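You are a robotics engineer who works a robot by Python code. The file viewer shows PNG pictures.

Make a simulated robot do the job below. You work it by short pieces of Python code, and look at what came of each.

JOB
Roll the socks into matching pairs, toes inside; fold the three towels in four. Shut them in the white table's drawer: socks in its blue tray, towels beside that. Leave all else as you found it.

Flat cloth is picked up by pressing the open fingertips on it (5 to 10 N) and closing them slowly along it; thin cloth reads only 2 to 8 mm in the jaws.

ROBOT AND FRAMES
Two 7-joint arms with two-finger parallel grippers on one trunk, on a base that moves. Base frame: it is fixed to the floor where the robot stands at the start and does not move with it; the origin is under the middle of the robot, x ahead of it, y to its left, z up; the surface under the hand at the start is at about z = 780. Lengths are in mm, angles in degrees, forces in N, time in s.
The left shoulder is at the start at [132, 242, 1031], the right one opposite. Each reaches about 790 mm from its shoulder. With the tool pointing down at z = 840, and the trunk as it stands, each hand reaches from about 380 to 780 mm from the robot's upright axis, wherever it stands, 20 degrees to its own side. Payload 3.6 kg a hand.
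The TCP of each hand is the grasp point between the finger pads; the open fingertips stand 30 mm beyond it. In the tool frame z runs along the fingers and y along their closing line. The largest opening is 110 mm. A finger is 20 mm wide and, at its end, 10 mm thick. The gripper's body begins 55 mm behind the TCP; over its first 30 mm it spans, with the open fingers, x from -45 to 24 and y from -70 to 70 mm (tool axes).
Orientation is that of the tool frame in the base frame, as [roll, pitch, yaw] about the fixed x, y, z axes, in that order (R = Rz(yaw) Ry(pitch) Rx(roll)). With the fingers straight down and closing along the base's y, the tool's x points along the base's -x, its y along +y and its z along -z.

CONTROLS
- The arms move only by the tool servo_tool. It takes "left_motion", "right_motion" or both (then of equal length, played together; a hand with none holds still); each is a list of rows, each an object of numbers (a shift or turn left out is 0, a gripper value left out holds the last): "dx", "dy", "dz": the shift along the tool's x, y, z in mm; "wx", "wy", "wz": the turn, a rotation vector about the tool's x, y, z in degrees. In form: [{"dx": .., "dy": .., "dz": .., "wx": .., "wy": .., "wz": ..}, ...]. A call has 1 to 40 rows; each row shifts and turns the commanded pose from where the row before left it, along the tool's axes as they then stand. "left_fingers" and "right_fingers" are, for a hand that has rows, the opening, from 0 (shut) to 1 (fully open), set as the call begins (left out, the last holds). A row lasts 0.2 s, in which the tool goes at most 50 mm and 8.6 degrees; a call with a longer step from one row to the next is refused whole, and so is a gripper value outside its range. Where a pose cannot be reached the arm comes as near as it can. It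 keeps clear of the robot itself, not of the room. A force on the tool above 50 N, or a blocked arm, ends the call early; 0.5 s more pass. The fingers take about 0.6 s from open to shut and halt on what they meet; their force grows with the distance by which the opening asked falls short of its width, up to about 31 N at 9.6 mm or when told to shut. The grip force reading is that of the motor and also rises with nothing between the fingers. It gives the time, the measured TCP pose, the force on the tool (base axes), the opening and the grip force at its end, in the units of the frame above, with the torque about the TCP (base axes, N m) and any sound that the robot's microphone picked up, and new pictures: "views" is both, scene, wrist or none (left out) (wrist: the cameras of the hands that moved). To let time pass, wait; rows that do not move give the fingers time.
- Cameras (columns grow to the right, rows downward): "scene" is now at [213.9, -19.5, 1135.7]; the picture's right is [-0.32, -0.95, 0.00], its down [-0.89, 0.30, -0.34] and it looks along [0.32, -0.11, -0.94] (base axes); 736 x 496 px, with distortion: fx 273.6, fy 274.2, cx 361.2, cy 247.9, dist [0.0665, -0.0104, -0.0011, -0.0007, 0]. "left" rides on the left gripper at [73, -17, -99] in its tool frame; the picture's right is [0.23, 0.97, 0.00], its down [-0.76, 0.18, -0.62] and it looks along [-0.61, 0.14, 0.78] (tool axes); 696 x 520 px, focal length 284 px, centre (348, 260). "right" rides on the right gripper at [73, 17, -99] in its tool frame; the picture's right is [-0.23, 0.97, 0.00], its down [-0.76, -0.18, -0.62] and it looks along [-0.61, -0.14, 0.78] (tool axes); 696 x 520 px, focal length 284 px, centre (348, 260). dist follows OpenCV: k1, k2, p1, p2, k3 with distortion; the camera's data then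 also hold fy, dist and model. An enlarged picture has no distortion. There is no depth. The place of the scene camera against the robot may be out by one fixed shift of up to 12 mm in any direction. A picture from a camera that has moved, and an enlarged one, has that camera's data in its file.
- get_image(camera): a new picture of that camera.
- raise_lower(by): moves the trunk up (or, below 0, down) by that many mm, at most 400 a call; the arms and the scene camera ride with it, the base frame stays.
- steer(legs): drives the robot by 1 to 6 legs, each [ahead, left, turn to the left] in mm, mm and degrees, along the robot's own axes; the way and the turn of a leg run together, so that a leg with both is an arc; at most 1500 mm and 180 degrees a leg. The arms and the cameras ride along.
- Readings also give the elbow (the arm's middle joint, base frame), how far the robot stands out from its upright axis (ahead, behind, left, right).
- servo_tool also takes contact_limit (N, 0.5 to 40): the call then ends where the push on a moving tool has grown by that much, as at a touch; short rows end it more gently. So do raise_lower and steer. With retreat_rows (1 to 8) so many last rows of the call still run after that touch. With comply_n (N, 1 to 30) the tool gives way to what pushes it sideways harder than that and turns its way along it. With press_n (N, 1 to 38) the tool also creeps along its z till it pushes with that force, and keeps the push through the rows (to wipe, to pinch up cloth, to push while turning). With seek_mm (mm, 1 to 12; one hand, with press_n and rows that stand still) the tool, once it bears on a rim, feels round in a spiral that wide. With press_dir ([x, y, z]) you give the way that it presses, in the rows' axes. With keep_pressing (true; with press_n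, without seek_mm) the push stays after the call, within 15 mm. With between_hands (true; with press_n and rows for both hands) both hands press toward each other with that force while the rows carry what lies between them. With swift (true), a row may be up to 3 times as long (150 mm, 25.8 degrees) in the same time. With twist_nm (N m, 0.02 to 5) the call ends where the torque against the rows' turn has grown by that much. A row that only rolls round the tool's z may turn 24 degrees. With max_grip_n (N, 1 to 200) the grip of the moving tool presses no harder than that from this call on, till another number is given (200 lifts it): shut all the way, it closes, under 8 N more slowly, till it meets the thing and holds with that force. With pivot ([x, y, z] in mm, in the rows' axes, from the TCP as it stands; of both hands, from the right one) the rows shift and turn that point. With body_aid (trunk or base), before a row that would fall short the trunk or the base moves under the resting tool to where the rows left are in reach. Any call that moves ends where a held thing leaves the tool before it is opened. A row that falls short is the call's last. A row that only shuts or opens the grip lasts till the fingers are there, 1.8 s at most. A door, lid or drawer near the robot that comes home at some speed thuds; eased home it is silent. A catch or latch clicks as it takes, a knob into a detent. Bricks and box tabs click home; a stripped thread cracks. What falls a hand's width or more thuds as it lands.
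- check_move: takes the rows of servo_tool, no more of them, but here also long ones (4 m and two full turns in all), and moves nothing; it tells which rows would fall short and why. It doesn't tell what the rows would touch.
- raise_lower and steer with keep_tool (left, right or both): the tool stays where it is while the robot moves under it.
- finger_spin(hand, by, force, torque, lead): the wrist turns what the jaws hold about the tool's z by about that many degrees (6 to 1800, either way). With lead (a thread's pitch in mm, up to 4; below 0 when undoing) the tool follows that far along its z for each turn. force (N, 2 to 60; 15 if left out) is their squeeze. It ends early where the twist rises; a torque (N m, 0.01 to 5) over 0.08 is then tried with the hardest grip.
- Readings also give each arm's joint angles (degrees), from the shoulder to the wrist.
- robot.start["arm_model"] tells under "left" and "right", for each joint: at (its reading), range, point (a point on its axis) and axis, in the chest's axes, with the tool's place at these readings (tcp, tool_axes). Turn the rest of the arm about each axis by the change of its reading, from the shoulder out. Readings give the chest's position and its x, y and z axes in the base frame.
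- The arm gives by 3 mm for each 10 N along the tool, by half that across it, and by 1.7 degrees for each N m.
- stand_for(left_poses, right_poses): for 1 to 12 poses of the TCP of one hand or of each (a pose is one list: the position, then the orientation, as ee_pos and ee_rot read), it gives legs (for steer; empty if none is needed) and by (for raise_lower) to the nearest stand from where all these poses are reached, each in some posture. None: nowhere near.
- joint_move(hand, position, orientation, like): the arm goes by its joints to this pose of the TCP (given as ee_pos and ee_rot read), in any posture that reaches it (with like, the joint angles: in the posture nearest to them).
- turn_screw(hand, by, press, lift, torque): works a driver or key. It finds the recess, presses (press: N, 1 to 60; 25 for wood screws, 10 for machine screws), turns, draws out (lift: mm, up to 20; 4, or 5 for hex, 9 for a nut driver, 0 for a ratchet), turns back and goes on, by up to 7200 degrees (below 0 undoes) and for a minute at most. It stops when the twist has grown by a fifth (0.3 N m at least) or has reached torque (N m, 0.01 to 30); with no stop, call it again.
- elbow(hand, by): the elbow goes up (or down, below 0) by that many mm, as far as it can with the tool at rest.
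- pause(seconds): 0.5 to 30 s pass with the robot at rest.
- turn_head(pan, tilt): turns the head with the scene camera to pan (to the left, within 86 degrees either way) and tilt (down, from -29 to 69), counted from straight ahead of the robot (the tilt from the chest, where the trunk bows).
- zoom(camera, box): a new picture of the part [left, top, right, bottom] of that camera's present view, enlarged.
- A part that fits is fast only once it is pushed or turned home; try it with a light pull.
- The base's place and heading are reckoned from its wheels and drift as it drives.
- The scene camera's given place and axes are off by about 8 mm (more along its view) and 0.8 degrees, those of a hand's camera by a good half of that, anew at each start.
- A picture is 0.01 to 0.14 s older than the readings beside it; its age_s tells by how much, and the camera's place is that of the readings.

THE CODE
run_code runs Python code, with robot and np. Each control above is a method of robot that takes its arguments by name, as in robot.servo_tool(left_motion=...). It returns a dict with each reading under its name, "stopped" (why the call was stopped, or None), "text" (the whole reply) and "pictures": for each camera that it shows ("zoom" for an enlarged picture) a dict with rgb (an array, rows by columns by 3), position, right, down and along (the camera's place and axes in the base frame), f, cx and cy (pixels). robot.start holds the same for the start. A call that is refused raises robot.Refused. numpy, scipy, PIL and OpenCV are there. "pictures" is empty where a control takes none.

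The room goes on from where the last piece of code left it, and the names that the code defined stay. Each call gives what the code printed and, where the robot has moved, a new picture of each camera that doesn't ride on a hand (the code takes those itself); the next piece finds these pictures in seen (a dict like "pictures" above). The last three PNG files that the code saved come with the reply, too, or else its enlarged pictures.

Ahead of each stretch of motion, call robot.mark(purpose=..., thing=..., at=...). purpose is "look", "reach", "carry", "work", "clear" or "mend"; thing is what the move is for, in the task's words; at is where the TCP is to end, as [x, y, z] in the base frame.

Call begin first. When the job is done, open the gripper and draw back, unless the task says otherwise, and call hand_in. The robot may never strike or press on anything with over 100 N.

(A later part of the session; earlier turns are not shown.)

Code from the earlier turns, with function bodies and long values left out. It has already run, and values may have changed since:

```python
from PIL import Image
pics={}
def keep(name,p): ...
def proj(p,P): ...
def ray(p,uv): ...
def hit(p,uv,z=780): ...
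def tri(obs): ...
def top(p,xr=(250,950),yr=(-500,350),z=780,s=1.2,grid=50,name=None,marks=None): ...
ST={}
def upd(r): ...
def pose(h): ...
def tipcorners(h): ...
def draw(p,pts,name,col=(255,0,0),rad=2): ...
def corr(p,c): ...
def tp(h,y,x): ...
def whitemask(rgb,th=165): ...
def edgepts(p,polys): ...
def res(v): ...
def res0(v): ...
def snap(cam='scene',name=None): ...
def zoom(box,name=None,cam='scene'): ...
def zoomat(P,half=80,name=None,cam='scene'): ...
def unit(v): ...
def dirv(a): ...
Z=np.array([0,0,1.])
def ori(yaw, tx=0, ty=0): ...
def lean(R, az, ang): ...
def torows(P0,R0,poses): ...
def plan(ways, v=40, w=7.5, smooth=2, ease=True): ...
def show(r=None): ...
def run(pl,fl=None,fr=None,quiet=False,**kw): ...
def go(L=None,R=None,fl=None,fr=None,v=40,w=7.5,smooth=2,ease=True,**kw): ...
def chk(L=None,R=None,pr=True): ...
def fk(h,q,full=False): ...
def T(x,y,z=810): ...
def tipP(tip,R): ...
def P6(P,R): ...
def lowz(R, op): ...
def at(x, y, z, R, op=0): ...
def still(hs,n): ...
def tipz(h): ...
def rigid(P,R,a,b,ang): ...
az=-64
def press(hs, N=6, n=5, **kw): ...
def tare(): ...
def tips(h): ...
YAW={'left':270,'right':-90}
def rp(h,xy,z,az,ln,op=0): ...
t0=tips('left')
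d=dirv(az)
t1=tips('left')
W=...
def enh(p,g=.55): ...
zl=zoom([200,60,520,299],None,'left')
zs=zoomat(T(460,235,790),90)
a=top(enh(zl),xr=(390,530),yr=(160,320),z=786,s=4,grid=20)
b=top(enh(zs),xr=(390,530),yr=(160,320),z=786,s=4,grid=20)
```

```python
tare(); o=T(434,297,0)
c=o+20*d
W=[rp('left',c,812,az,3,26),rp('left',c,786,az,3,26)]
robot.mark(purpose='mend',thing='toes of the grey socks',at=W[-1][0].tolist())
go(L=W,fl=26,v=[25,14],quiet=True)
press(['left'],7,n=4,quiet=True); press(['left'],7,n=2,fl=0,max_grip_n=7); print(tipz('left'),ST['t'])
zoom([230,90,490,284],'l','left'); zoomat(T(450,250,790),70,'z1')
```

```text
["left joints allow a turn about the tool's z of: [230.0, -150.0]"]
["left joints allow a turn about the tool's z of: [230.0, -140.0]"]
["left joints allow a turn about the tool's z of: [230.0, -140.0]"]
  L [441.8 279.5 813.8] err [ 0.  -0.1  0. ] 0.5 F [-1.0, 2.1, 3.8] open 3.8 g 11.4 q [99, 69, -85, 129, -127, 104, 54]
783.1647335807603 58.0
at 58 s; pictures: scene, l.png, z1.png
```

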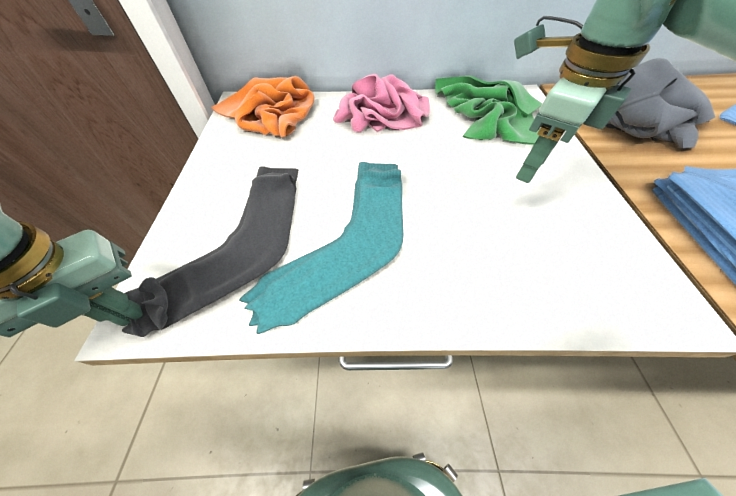

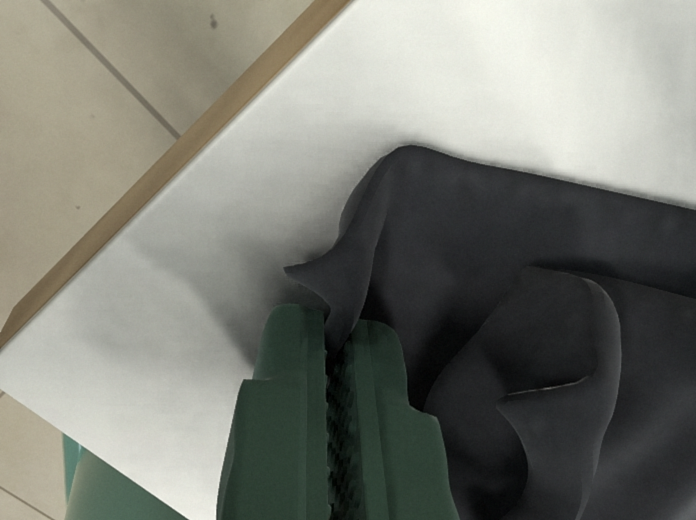

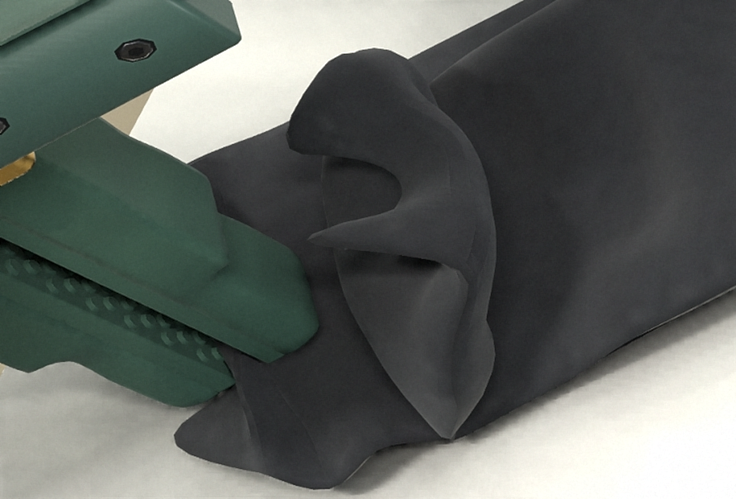

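```python
W=[rp('left',o+28*d,812,az,-8,5),rp('left',o+62*d,822,az,-30,5),rp('left',o+92*d,812,az,-45,5),rp('left',o+110*d,793,az,-50,5)]
robot.mark(purpose='work',thing='grey socks',at=W[-1][0].tolist())
go(L=W,v=14,w=7,max_grip_n=20)
zoom([200,60,520,299],'l','left'); zoomat(T(460,235,790),80,'z1')
```

```text
["left joints allow a turn about the tool's z of: [220.0, -150.0]"]
  L [493.1 178.2 818.8] err [ 0.8  0.7 -3.1] 0.4 F [-3.0, 1.8, -5.1] open 3.4 g 18.8 q [119, 11, -122, 87, -130, 146, 37]
at 61 s; pictures: scene, l.png, z1.png
```

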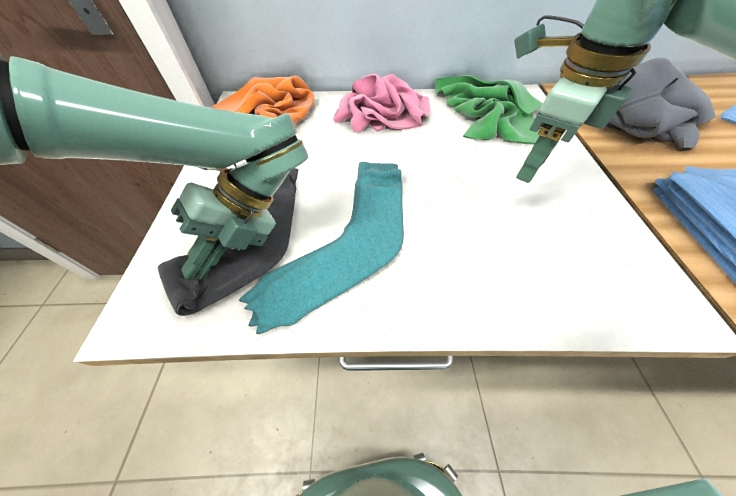

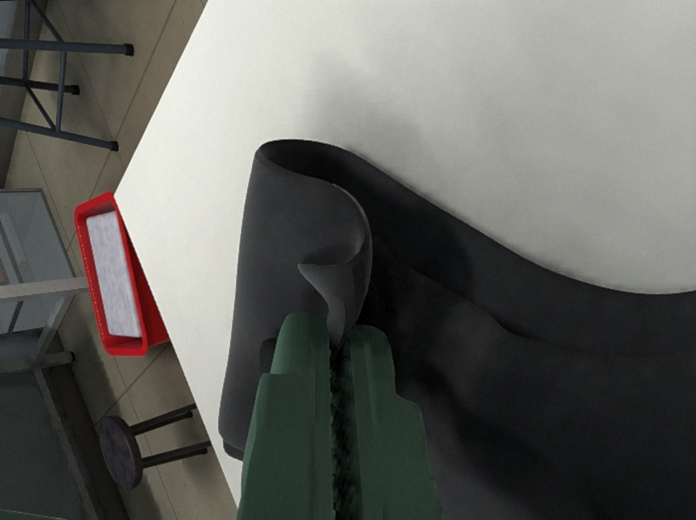

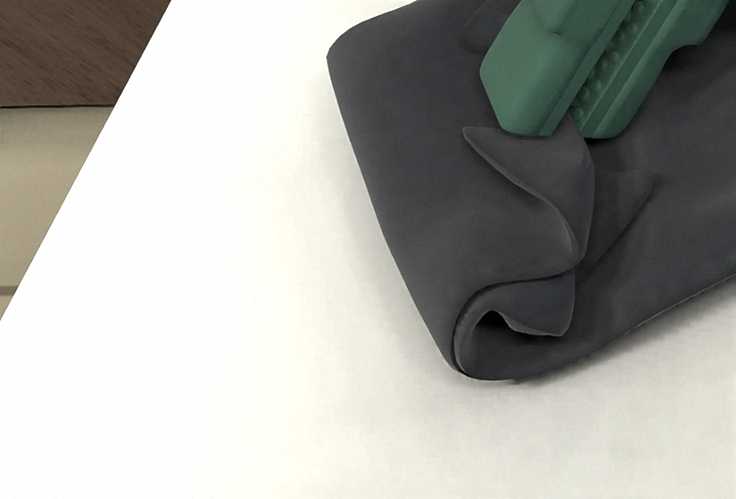

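```python
t1=tips('left')
robot.mark(purpose='work',thing='grey socks',at=(t1+50*Z).tolist())
go(L=[rp('left',t1+7*d,791,az,-50,5)],quiet=True)
t1=tips('left')
W=[rp('left',t1+3*d,790,az,-50,14),rp('left',t1+25*d,797,az,-48,14),rp('left',t1+25*d,828,az,-25,14),rp('left',t1-25*d,830,az,10,14)]
go(L=W,fl=14,v=[3,10,20,25],w=8)
zoom([200,60,520,299],'l','left'); zoomat(T(470,215,790),80,'z1')
```

```text
["left joints allow a turn about the tool's z of: [220.0, -150.0]"]
["left joints allow a turn about the tool's z of: [230.0, -140.0]"]
  L [471.9 219.7 862.4] err [-0.3  0.3 -0.1] 0.4 F [-1.5, 1.7, -4.5] open 14.4 g 0.0 q [100, 60, -77, 126, -123, 106, 58]
at 65 s; pictures: scene, l.png, z1.png
```

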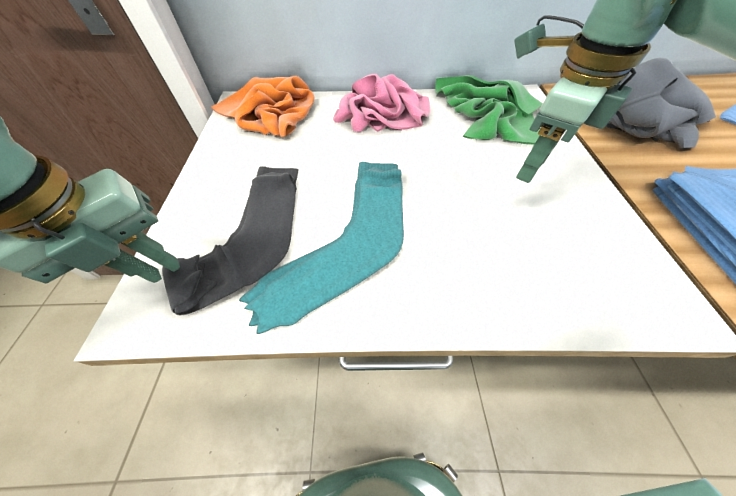

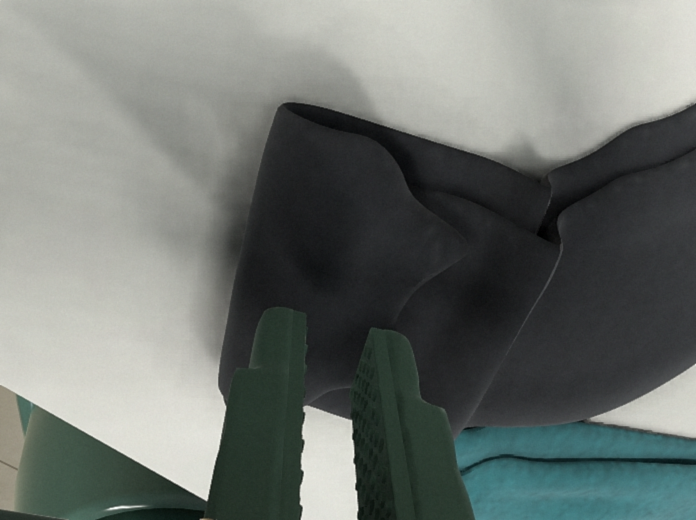

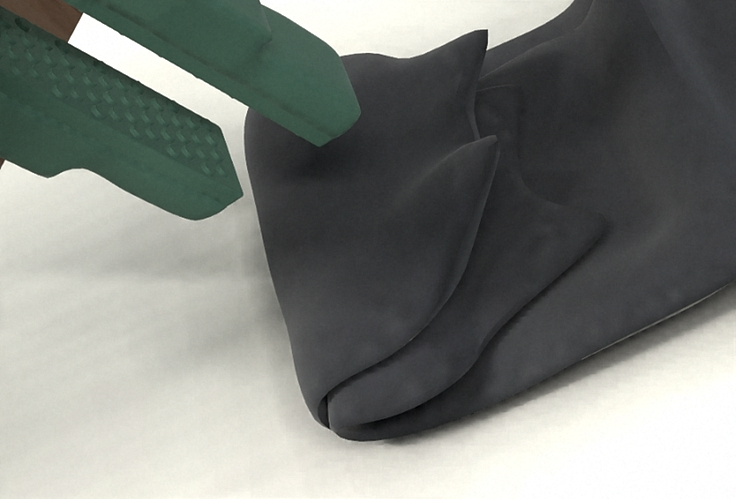

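```python
def both(h,c,half=80,z=790,name='t0',s=None):
    s=s or 320/half
    zl=zoom([150,30,570,344],None,h); zs=zoomat(T(c[0],c[1],z),half*1.5)
    xr=(c[0]-half,c[0]+half); yr=(c[1]-half,c[1]+half)
    a=top(enh(zl),xr=xr,yr=yr,z=z,s=s,grid=20); b=top(enh(zs),xr=xr,yr=yr,z=z,s=s,grid=20)
    Image.fromarray(np.hstack([a,b])).save(name+'.png')
both('left',(510,170),100)
```

```text
at 65 s; pictures: t0.png
```

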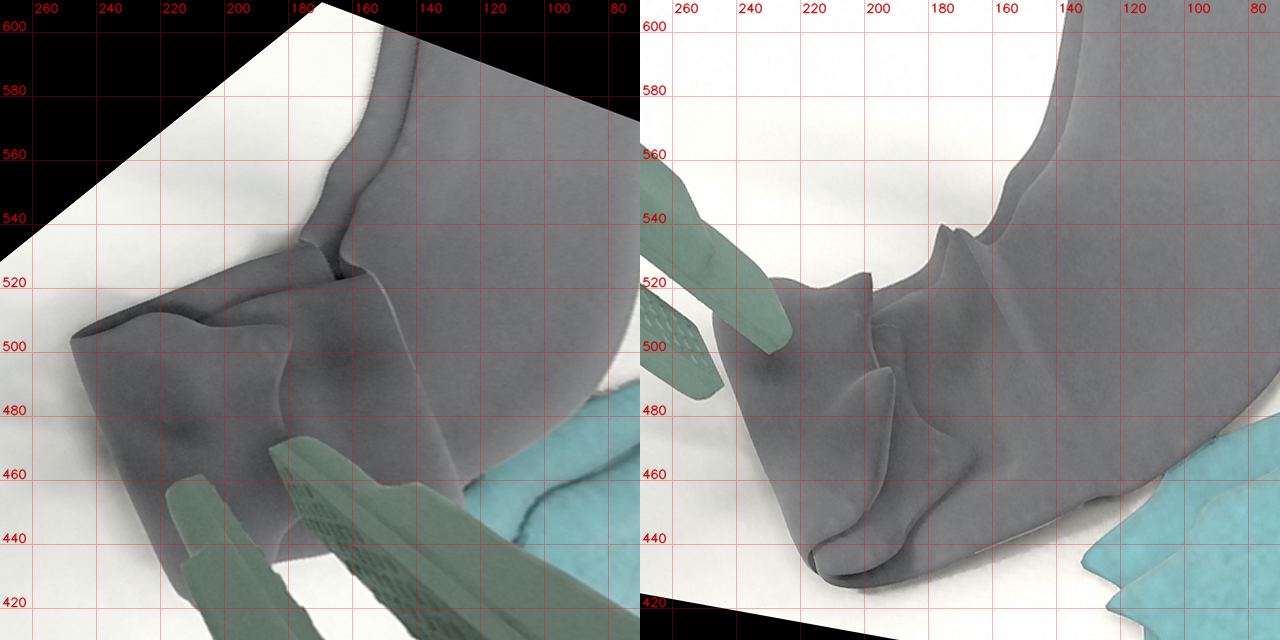

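```python
tare(); az=-66; d=dirv(az); o=T(465,231,0)
c=o+10*d
W=[rp('left',c,812,az,5,30),rp('left',c,787,az,5,30)]
robot.mark(purpose='work',thing='grey socks',at=W[-1][0].tolist())
go(L=W,fl=30,v=[25,14],quiet=True)
press(['left'],7,n=4,quiet=True); zoomat(T(470,215,790),70,'z0')
press(['left'],7,n=2,fl=0,max_grip_n=7); print(tipz('left'),ST['t'])
zoom([230,90,490,284],'l','left'); zoomat(T(470,215,790),70,'z1')
```

```text
["left joints allow a turn about the tool's z of: [240.0, -140.0]"]
["left joints allow a turn about the tool's z of: [240.0, -140.0]"]
["left joints allow a turn about the tool's z of: [240.0, -140.0]"]
  L [469.2 223.2 818.5] err [ 0.5 -0.6  1. ] 0.4 F [-1.0, 1.4, 2.6] open 7.8 g 8.3 q [97, 58, -82, 125, -129, 105, 57]
787.3250355067803 69.2
at 69 s; pictures: scene, z0.png, l.png, z1.png
```

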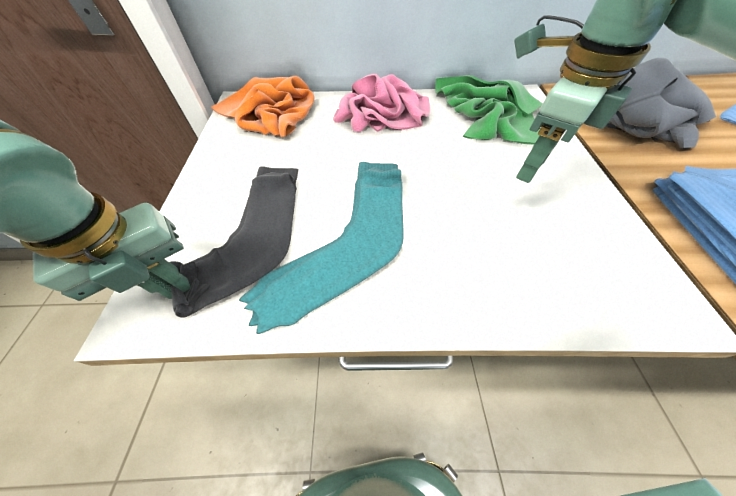

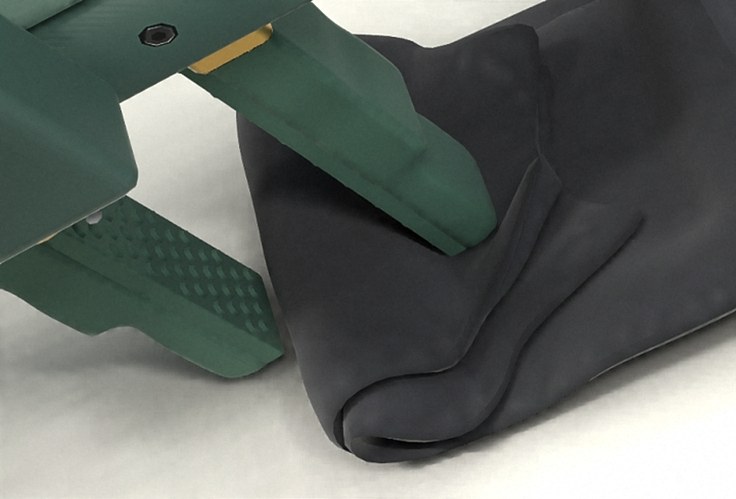

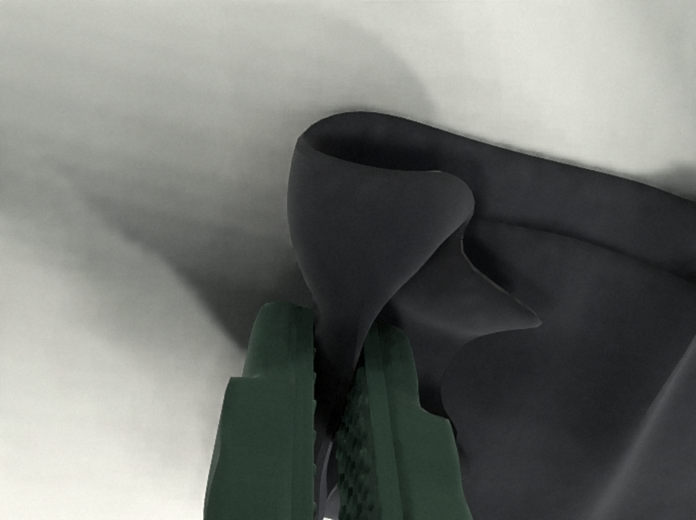

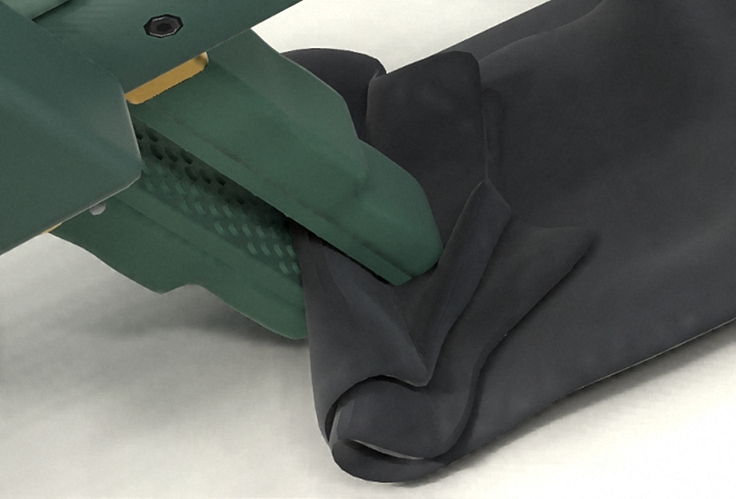

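```python
W=[rp('left',o-6*d,803,az,3,8),rp('left',o+10*d,816,az,-18,8),rp('left',o+38*d,813,az,-40,8),rp('left',o+54*d,798,az,-50,8)]
robot.mark(purpose='work',thing='grey socks',at=W[-1][0].tolist())
go(L=W,v=14,w=7,max_grip_n=20)
zoom([200,60,520,299],'l','left'); zoomat(T(480,195,790),80,'z1')
```

```text
["left joints allow a turn about the tool's z of: [210.0, -150.0]"]
  L [496.3 161.3 825.4] err [-0.   0.6 -2.6] 0.5 F [-2.5, 2.3, -5.2] open 6.6 g 20.5 q [120, 8, -122, 85, -128, 145, 36]
at 72 s; pictures: scene, l.png, z1.png
```

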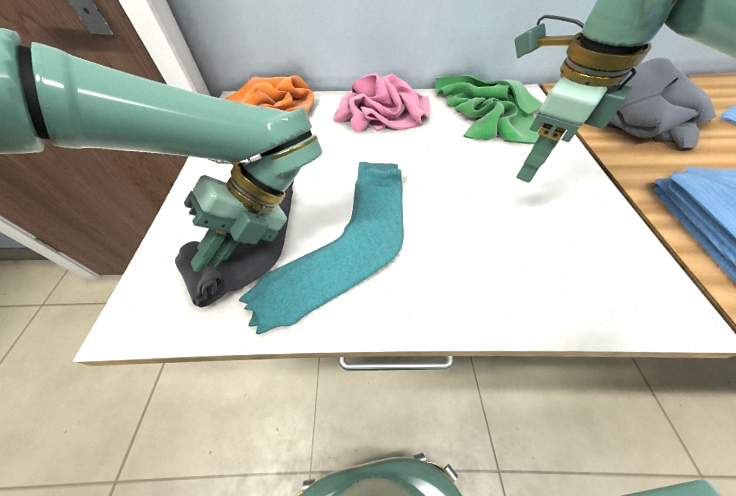

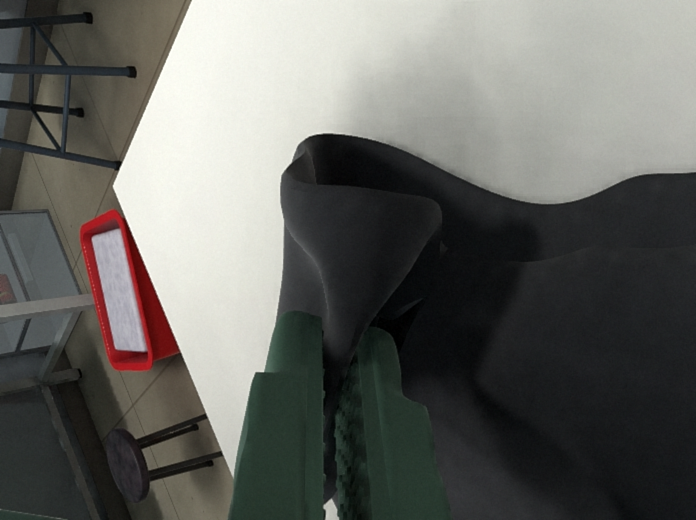

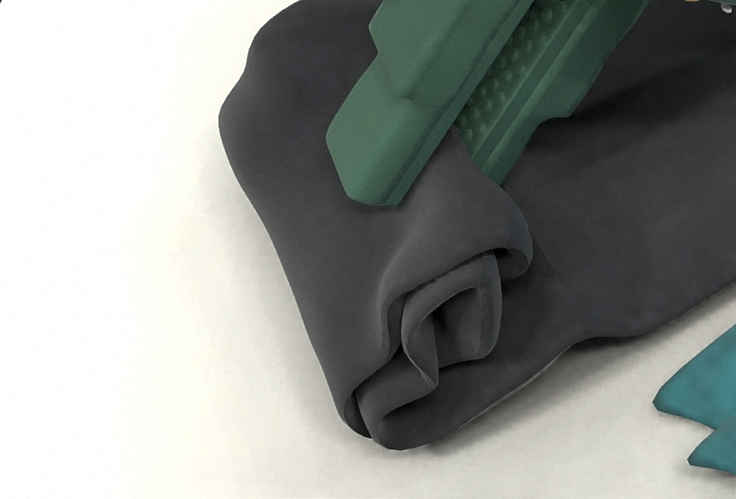

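```python
def release(h,az,op,back=-30,fw=22,z0=794,ztop=838,ln2=8):
    t1=tips(h); d=dirv(az); zax=pose(h)[1].apply([0,0,1]); ln=np.degrees(np.arctan2(zax@d,-zax[2]))
    W=[rp(h,t1+4*d,z0,az,ln,op),rp(h,t1+fw*d,z0+9,az,ln+3,op),rp(h,t1+(fw+3)*d,ztop-3,az,ln/2,op),rp(h,t1+back*d,ztop,az,ln2,op)]
    return go(**{h[0].upper():W,'f'+h[0]:op},v=[4,10,20,25],w=8)
robot.mark(purpose='work',thing='grey socks',at=(tips('left')+60*Z).tolist())
release('left',az,20)
zoom([200,60,520,299],'l','left'); zoomat(T(490,185,790),80,'z1'); both('left',(520,150),100,z=792)
```

```text
["left joints allow a turn about the tool's z of: [230.0, -140.0]"]
  L [471.9 213.7 869.6] err [-0.9  0.2 -0.9] 0.7 F [-1.1, 1.4, -5.0] open 20.5 g 0.0 q [104, 58, -80, 125, -123, 108, 57]
at 74 s; pictures: scene, l.png, z1.png, t0.png
```

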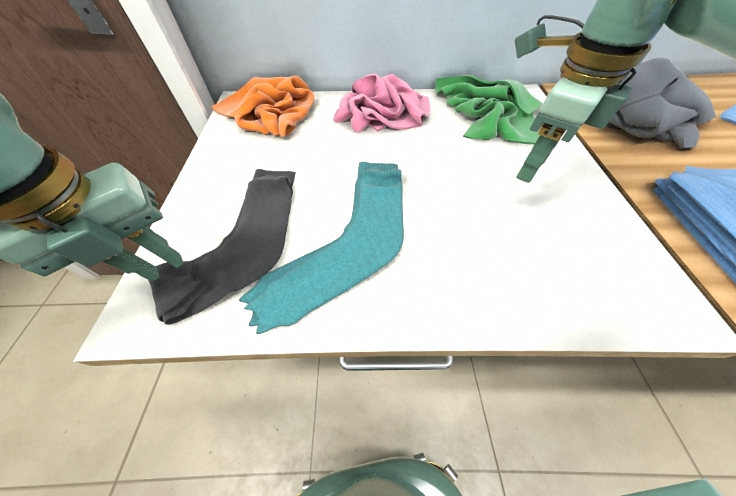

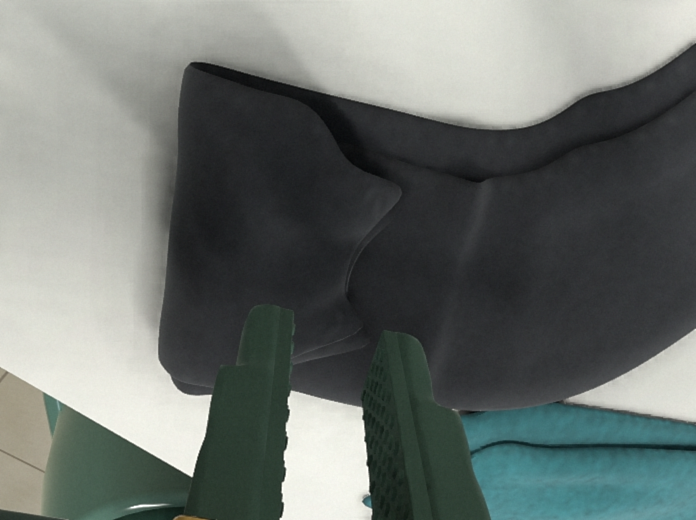

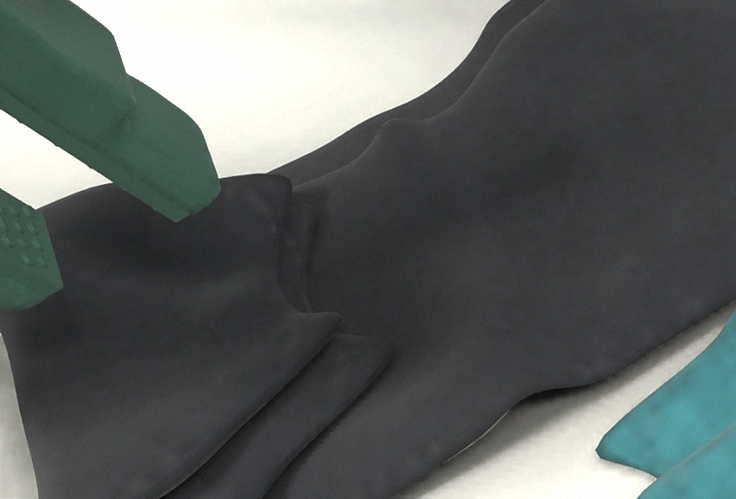

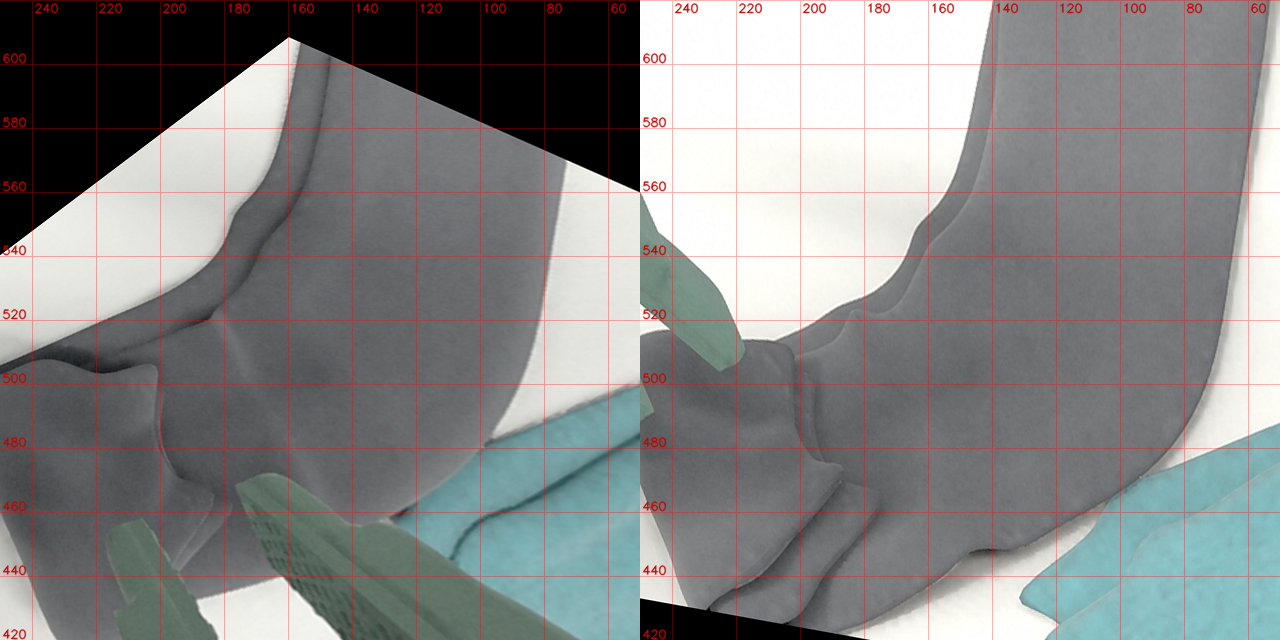

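```python
both('left',(480,200),90,z=790)
```

```text
at 74 s; pictures: t0.png
```

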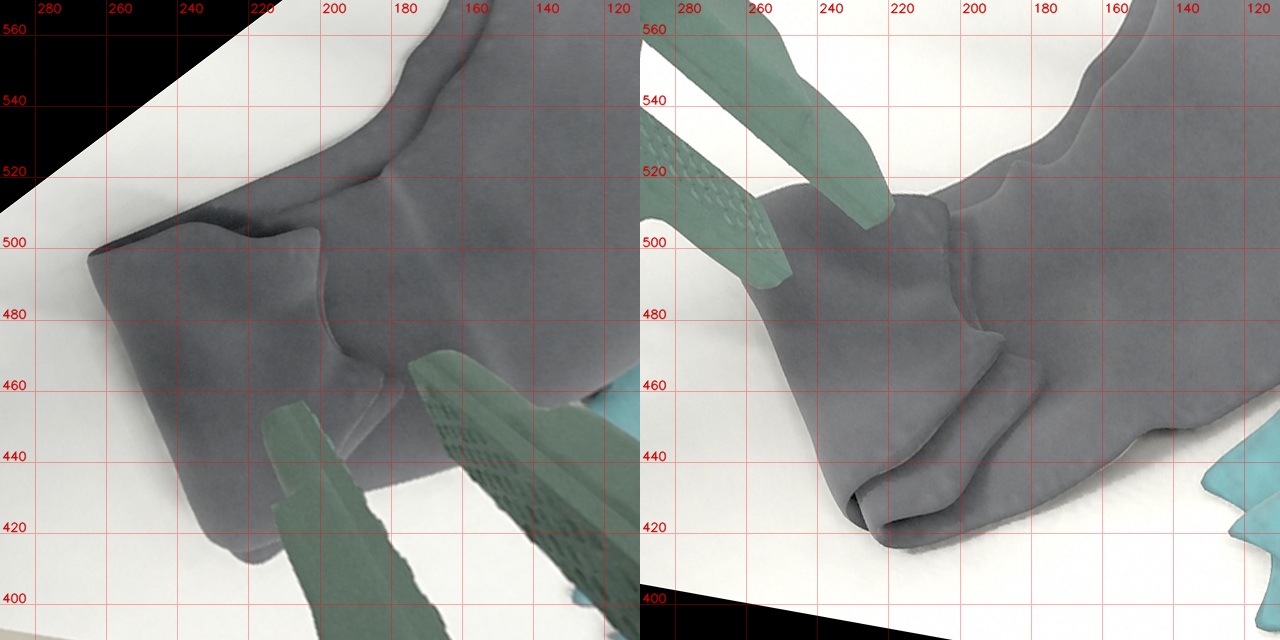

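```python
tare(); az=-66; d=dirv(az); o=T(458,248,0)
c=o+13*d
W=[rp('left',c,812,az,5,36),rp('left',c,787,az,5,36)]
robot.mark(purpose='mend',thing='grey socks',at=W[-1][0].tolist())
go(L=W,fl=36,v=[25,14],quiet=True)
press(['left'],7,n=4,quiet=True)
press(['left'],7,n=2,fl=0,max_grip_n=7); zoomat(T(470,215,790),80,'z0')
W=[rp('left',o+8*d,808,az,3,8),rp('left',o+25*d,826,az,-18,8),rp('left',o+60*d,816,az,-42,8),rp('left',o+84*d,798,az,-50,8)]
robot.mark(purpose='work',thing='grey socks',at=W[-1][0].tolist())
go(L=W,v=14,w=7,max_grip_n=20)
zoom([200,60,520,299],'l','left'); zoomat(T(480,195,790),80,'z1')
```

```text
["left joints allow a turn about the tool's z of: [230.0, -140.0]"]
["left joints allow a turn about the tool's z of: [240.0, -140.0]"]
["left joints allow a turn about the tool's z of: [240.0, -140.0]"]
  L [463.4 237.7 818.9] err [ 0.7 -0.9  1.6] 0.4 F [-1.2, 0.4, 1.6] open 9.4 g 4.6 q [98, 61, -83, 126, -127, 104, 56]
["left joints allow a turn about the tool's z of: [210.0, -150.0]"]
  L [500.4 150.2 824.6] err [-1.1 -0.1 -3.4] 0.1 F [-2.6, 1.7, -5.3] open 6.1 g 18.7 q [120, 6, -123, 82, -127, 145, 35]
at 82 s; pictures: scene, z0.png, l.png, z1.png
```

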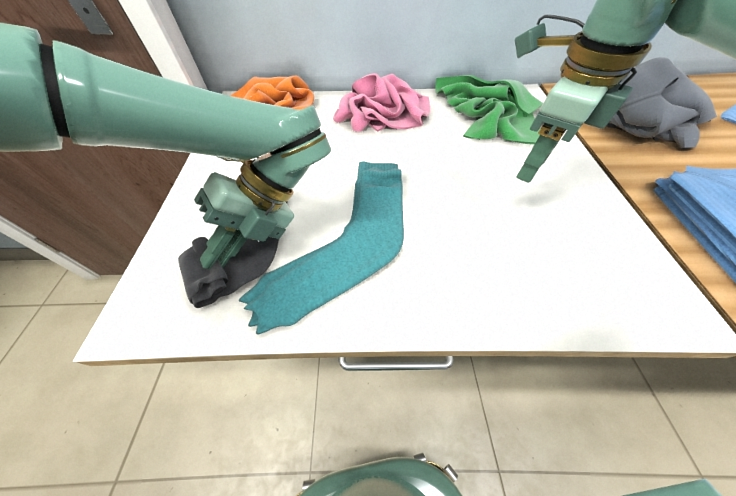

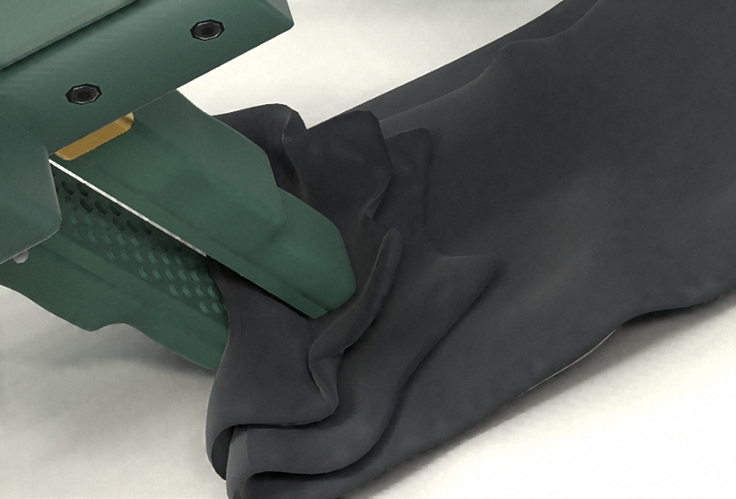

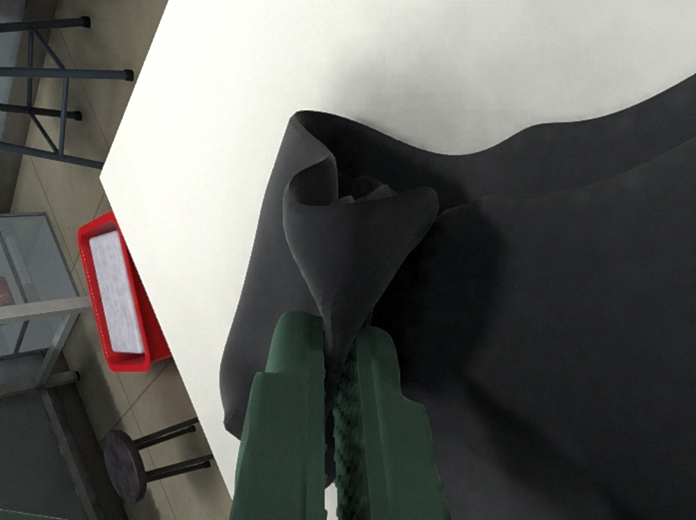

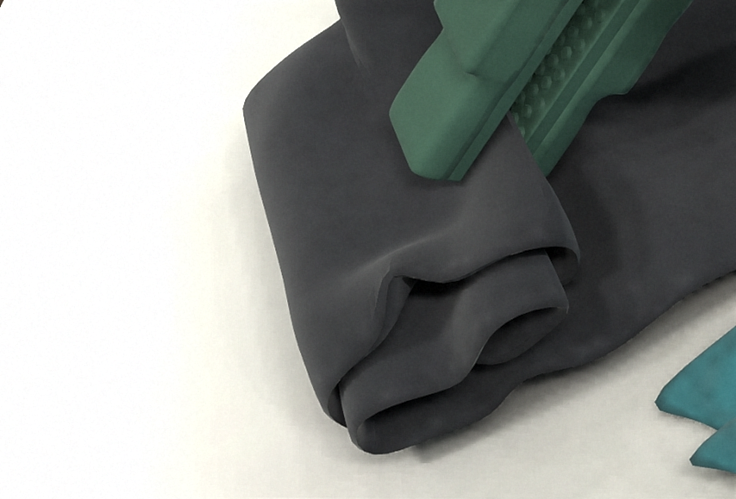

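```python
robot.mark(purpose='work',thing='grey socks',at=(tips('left')+60*Z).tolist())
release('left',az,18,z0=793,back=-25)
zoom([200,60,520,299],'l','left'); zoomat(T(490,175,790),80,'z1'); both('left',(520,150),100,z=792)
```

```text
["left joints allow a turn about the tool's z of: [240.0, -140.0]"]
  L [479.6 197.8 870.4] err [ 0.4 -0.1  0. ] 0.5 F [-2.0, 1.2, -4.8] open 17.9 g 0.0 q [105, 54, -80, 123, -123, 108, 58]
at 85 s; pictures: scene, l.png, z1.png, t0.png
```

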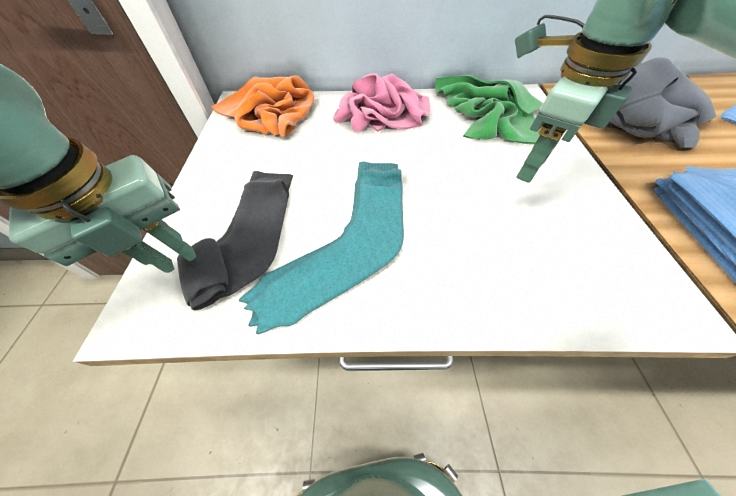

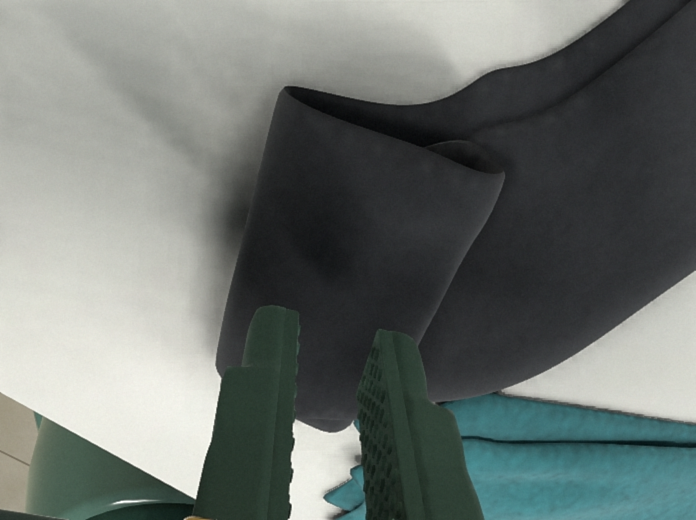

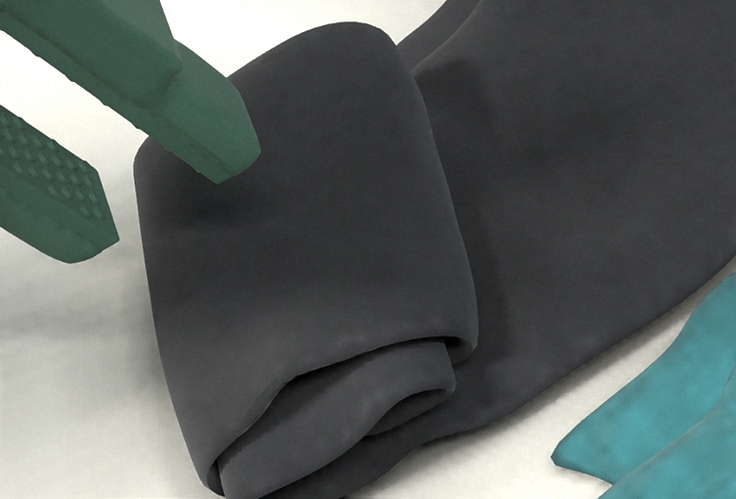

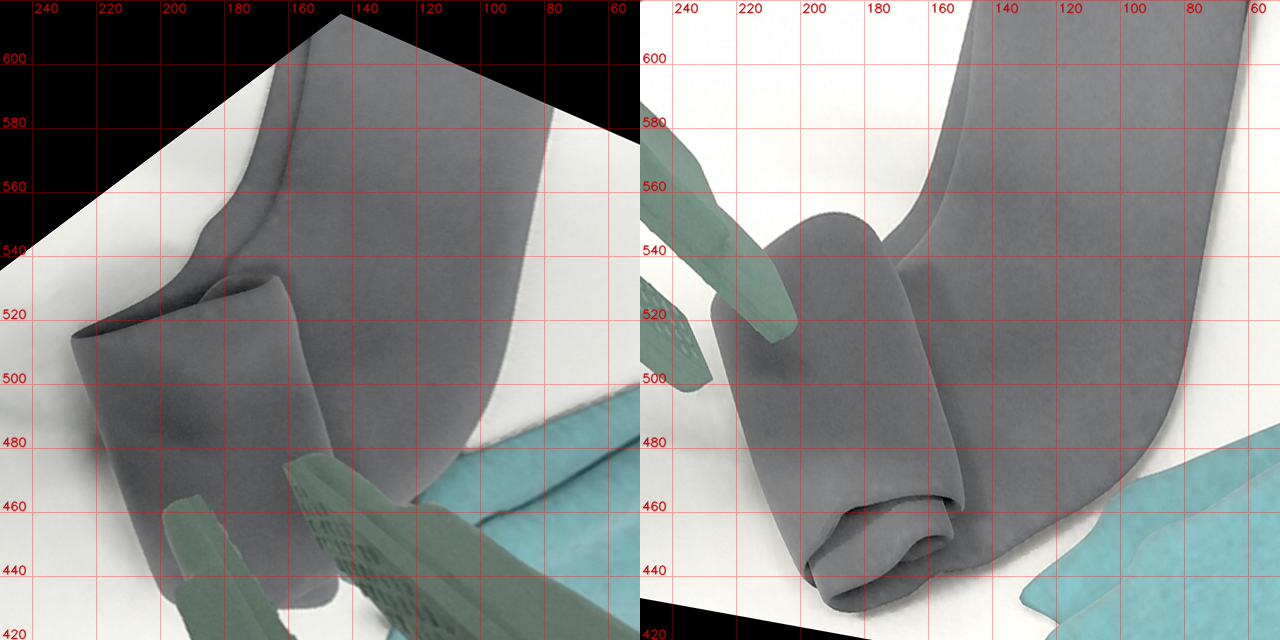

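```python
def short(r): return r['text'].replace('(1 is at the shoulder)','').split('; with body_aid')[0][:200]
for xy in[(558,142),(540,170),(520,180),(500,190)]:
    for ln in(-50,-42):
        r=chk(L=[rp('left',(478,200),790,-70,8,8),rp('left',(480,205),830,-55,-10,8),rp('left',xy,799,-12,ln,8),rp('left',T(*xy)+22*dirv(-12),806,-12,ln+3,18)],pr=False); print(xy,ln,short(r))
```

```text
(558, 142) -50 left hand would fall short: row 3, 4 (row 3: joint 3, 6 at its end ; short by 9.0 mm and 4.0 degrees; no clear posture reaches the last pose from here; it does with the base 100.0 mm ahead and 0.0 to 
(558, 142) -42 every row is in reach
(540, 170) -50 left hand would fall short: row 4 (row 4: joint 3, 6 at its end ; short by 10.0 mm and 1.0 degrees; the last pose is in reach with the trunk moved by -100.0 mm
(540, 170) -42 every row is in reach
(520, 180) -50 every row is in reach
(520, 180) -42 every row is in reach
(500, 190) -50 every row is in reach
(500, 190) -42 every row is in reach
at 85 s; pictures: scene
```

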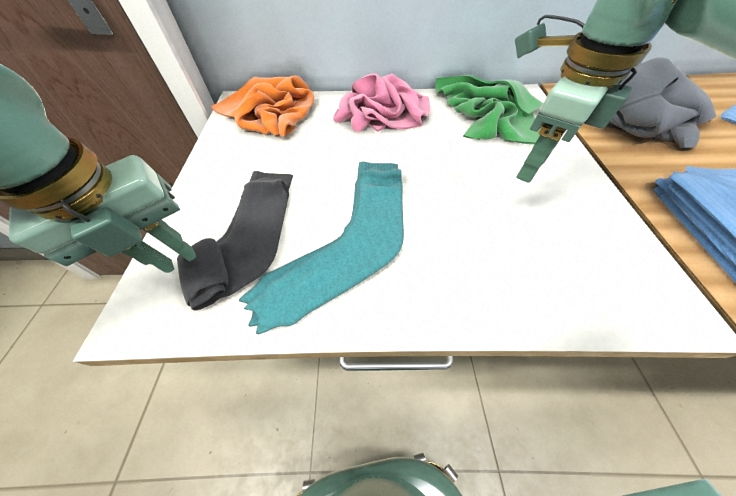

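```python
tare(); az=-70; d=dirv(az); o=T(472,213,0)
c=o+15*d
W=[rp('left',c,818,az,8,42),rp('left',c,787,az,8,42)]
robot.mark(purpose='work',thing='grey socks',at=W[-1][0].tolist())
go(L=W,fl=42,v=[25,14],quiet=True)
press(['left'],6,n=4,quiet=True)
press(['left'],6,n=2,fl=0,max_grip_n=7); zoomat(T(490,180,790),90,'z0'); zoom([200,60,520,299],'l','left')
```

```text
["left joints allow a turn about the tool's z of: [240.0, -140.0]"]
["left joints allow a turn about the tool's z of: [240.0, -140.0]"]
["left joints allow a turn about the tool's z of: [240.0, -140.0]"]
  L [475.5 202.7 822.5] err [ 0.1 -0.5  2.1] 0.5 F [-1.0, -0.2, 1.8] open 14.2 g 4.9 q [98, 56, -82, 124, -126, 102, 56]
at 90 s; pictures: scene, z0.png, l.png
```

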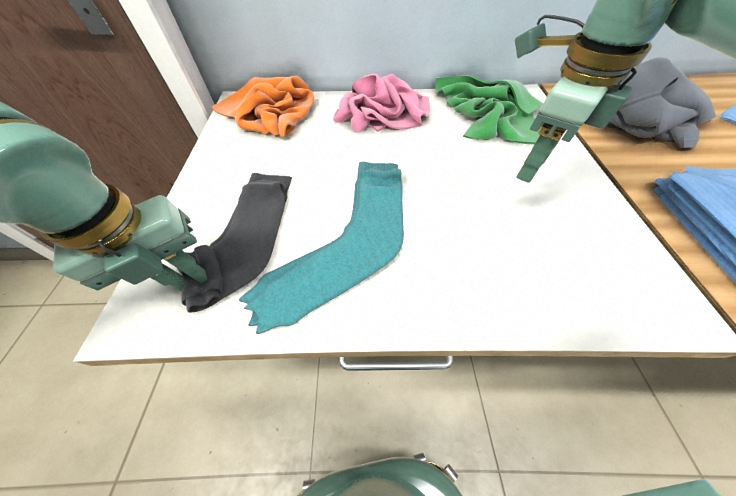

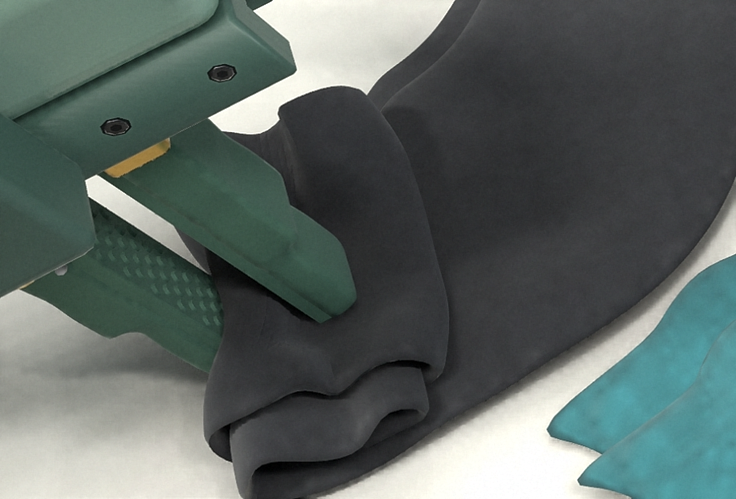

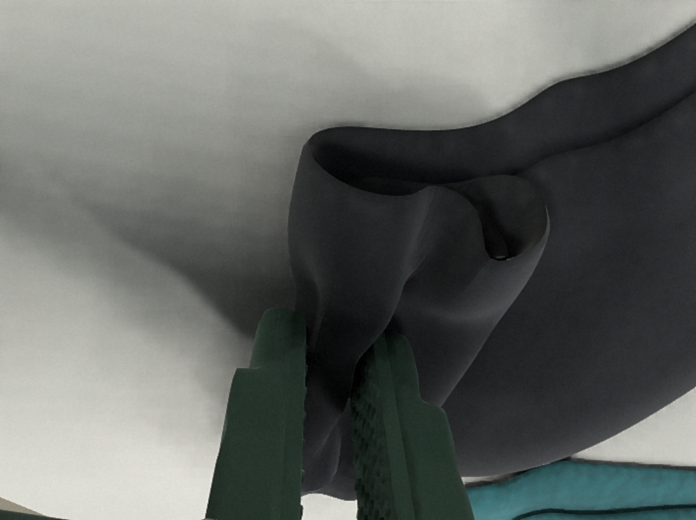

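```python
print(hit(pics['l'],[(400,128),(480,120),(640,57),(695,25)],785).round(0), hit(snap(),[(249,176),(291,178),(277,247)],785).round(0))
W=[rp('left',(476,203),810,-68,5,12),rp('left',(490,192),830,-55,-12,12),rp('left',(527,165),824,-30,-32,12),rp('left',(558,140),800,-13,-43,12)]
robot.mark(purpose='work',thing='grey socks',at=W[-1][0].tolist())
go(L=W,v=14,w=7,max_grip_n=20)
zoom([200,60,520,299],'l','left'); zoomat(T(530,150,790),90,'z1')
```

```text
[[523. 214. 785.]
 [533. 200. 785.]
 [560. 180. 785.]
 [569. 175. 785.]] [[704. 134. 785.]
 [684.  53. 785.]
 [521.  81. 785.]]
["left joints allow a turn about the tool's z of: [210.0, -130.0]"]
  L [578.  135.9 829.1] err [ 0.1  0.5 -3.8] 0.4 F [-2.9, 2.0, -4.2] open 7.5 g 19.8 q [111, 0, -123, 33, -119, 159, 37]
at 94 s; pictures: scene, l.png, z1.png
```

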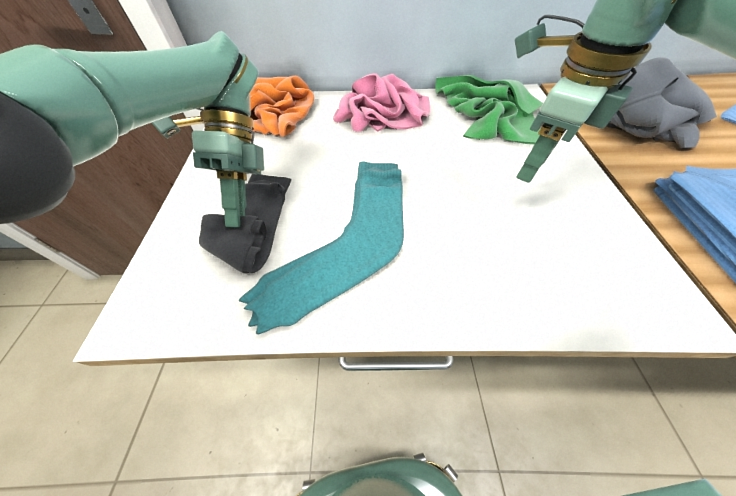

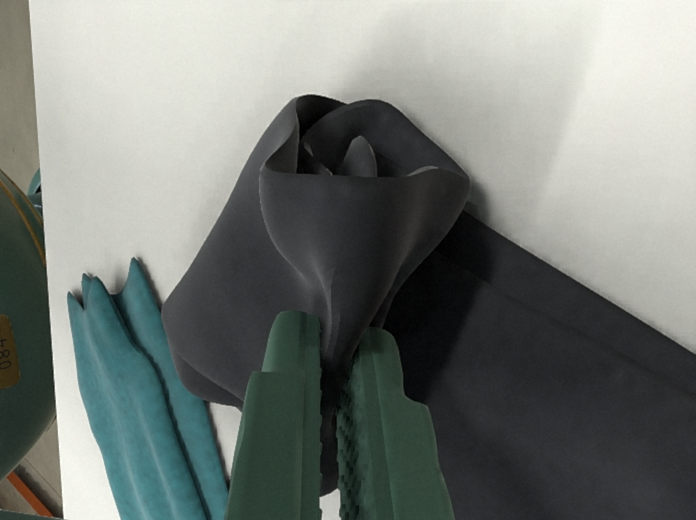

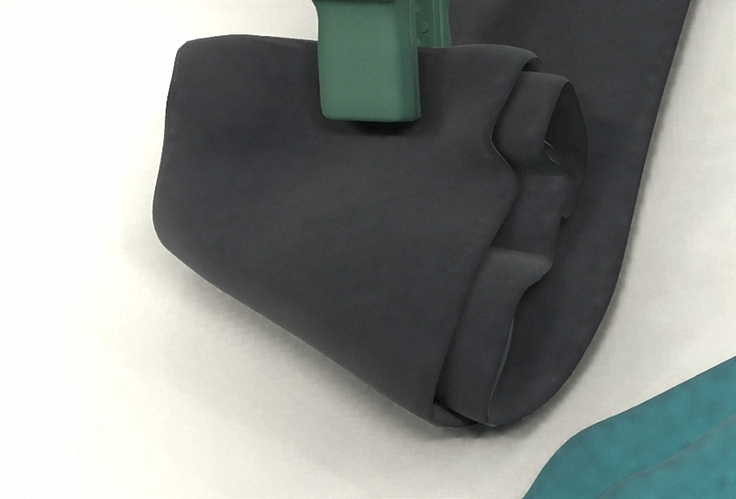

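```python
robot.mark(purpose='work',thing='grey socks',at=(tips('left')+60*Z).tolist())
go(L=[rp('left',(560,132),798,-16,-43,8)],quiet=True)
release('left',-16,20,z0=793,back=-35,fw=18,ztop=842)
zoom([200,60,520,299],'l','left'); zoomat(T(550,140,790),100,'z1'); both('left',(585,130),130,z=792)
```

```text
["left joints allow a turn about the tool's z of: [210.0, -140.0]"]
["left joints allow a turn about the tool's z of: [290.0, -80.0]"]
  L [523.  143.4 874.3] err [ 0.3 -0.5 -0.2] 0.4 F [-1.1, 1.0, -4.1] open 20.5 g 0.1 q [108, 40, -84, 114, -131, 112, 112]
at 97 s; pictures: scene, l.png, z1.png, t0.png
```

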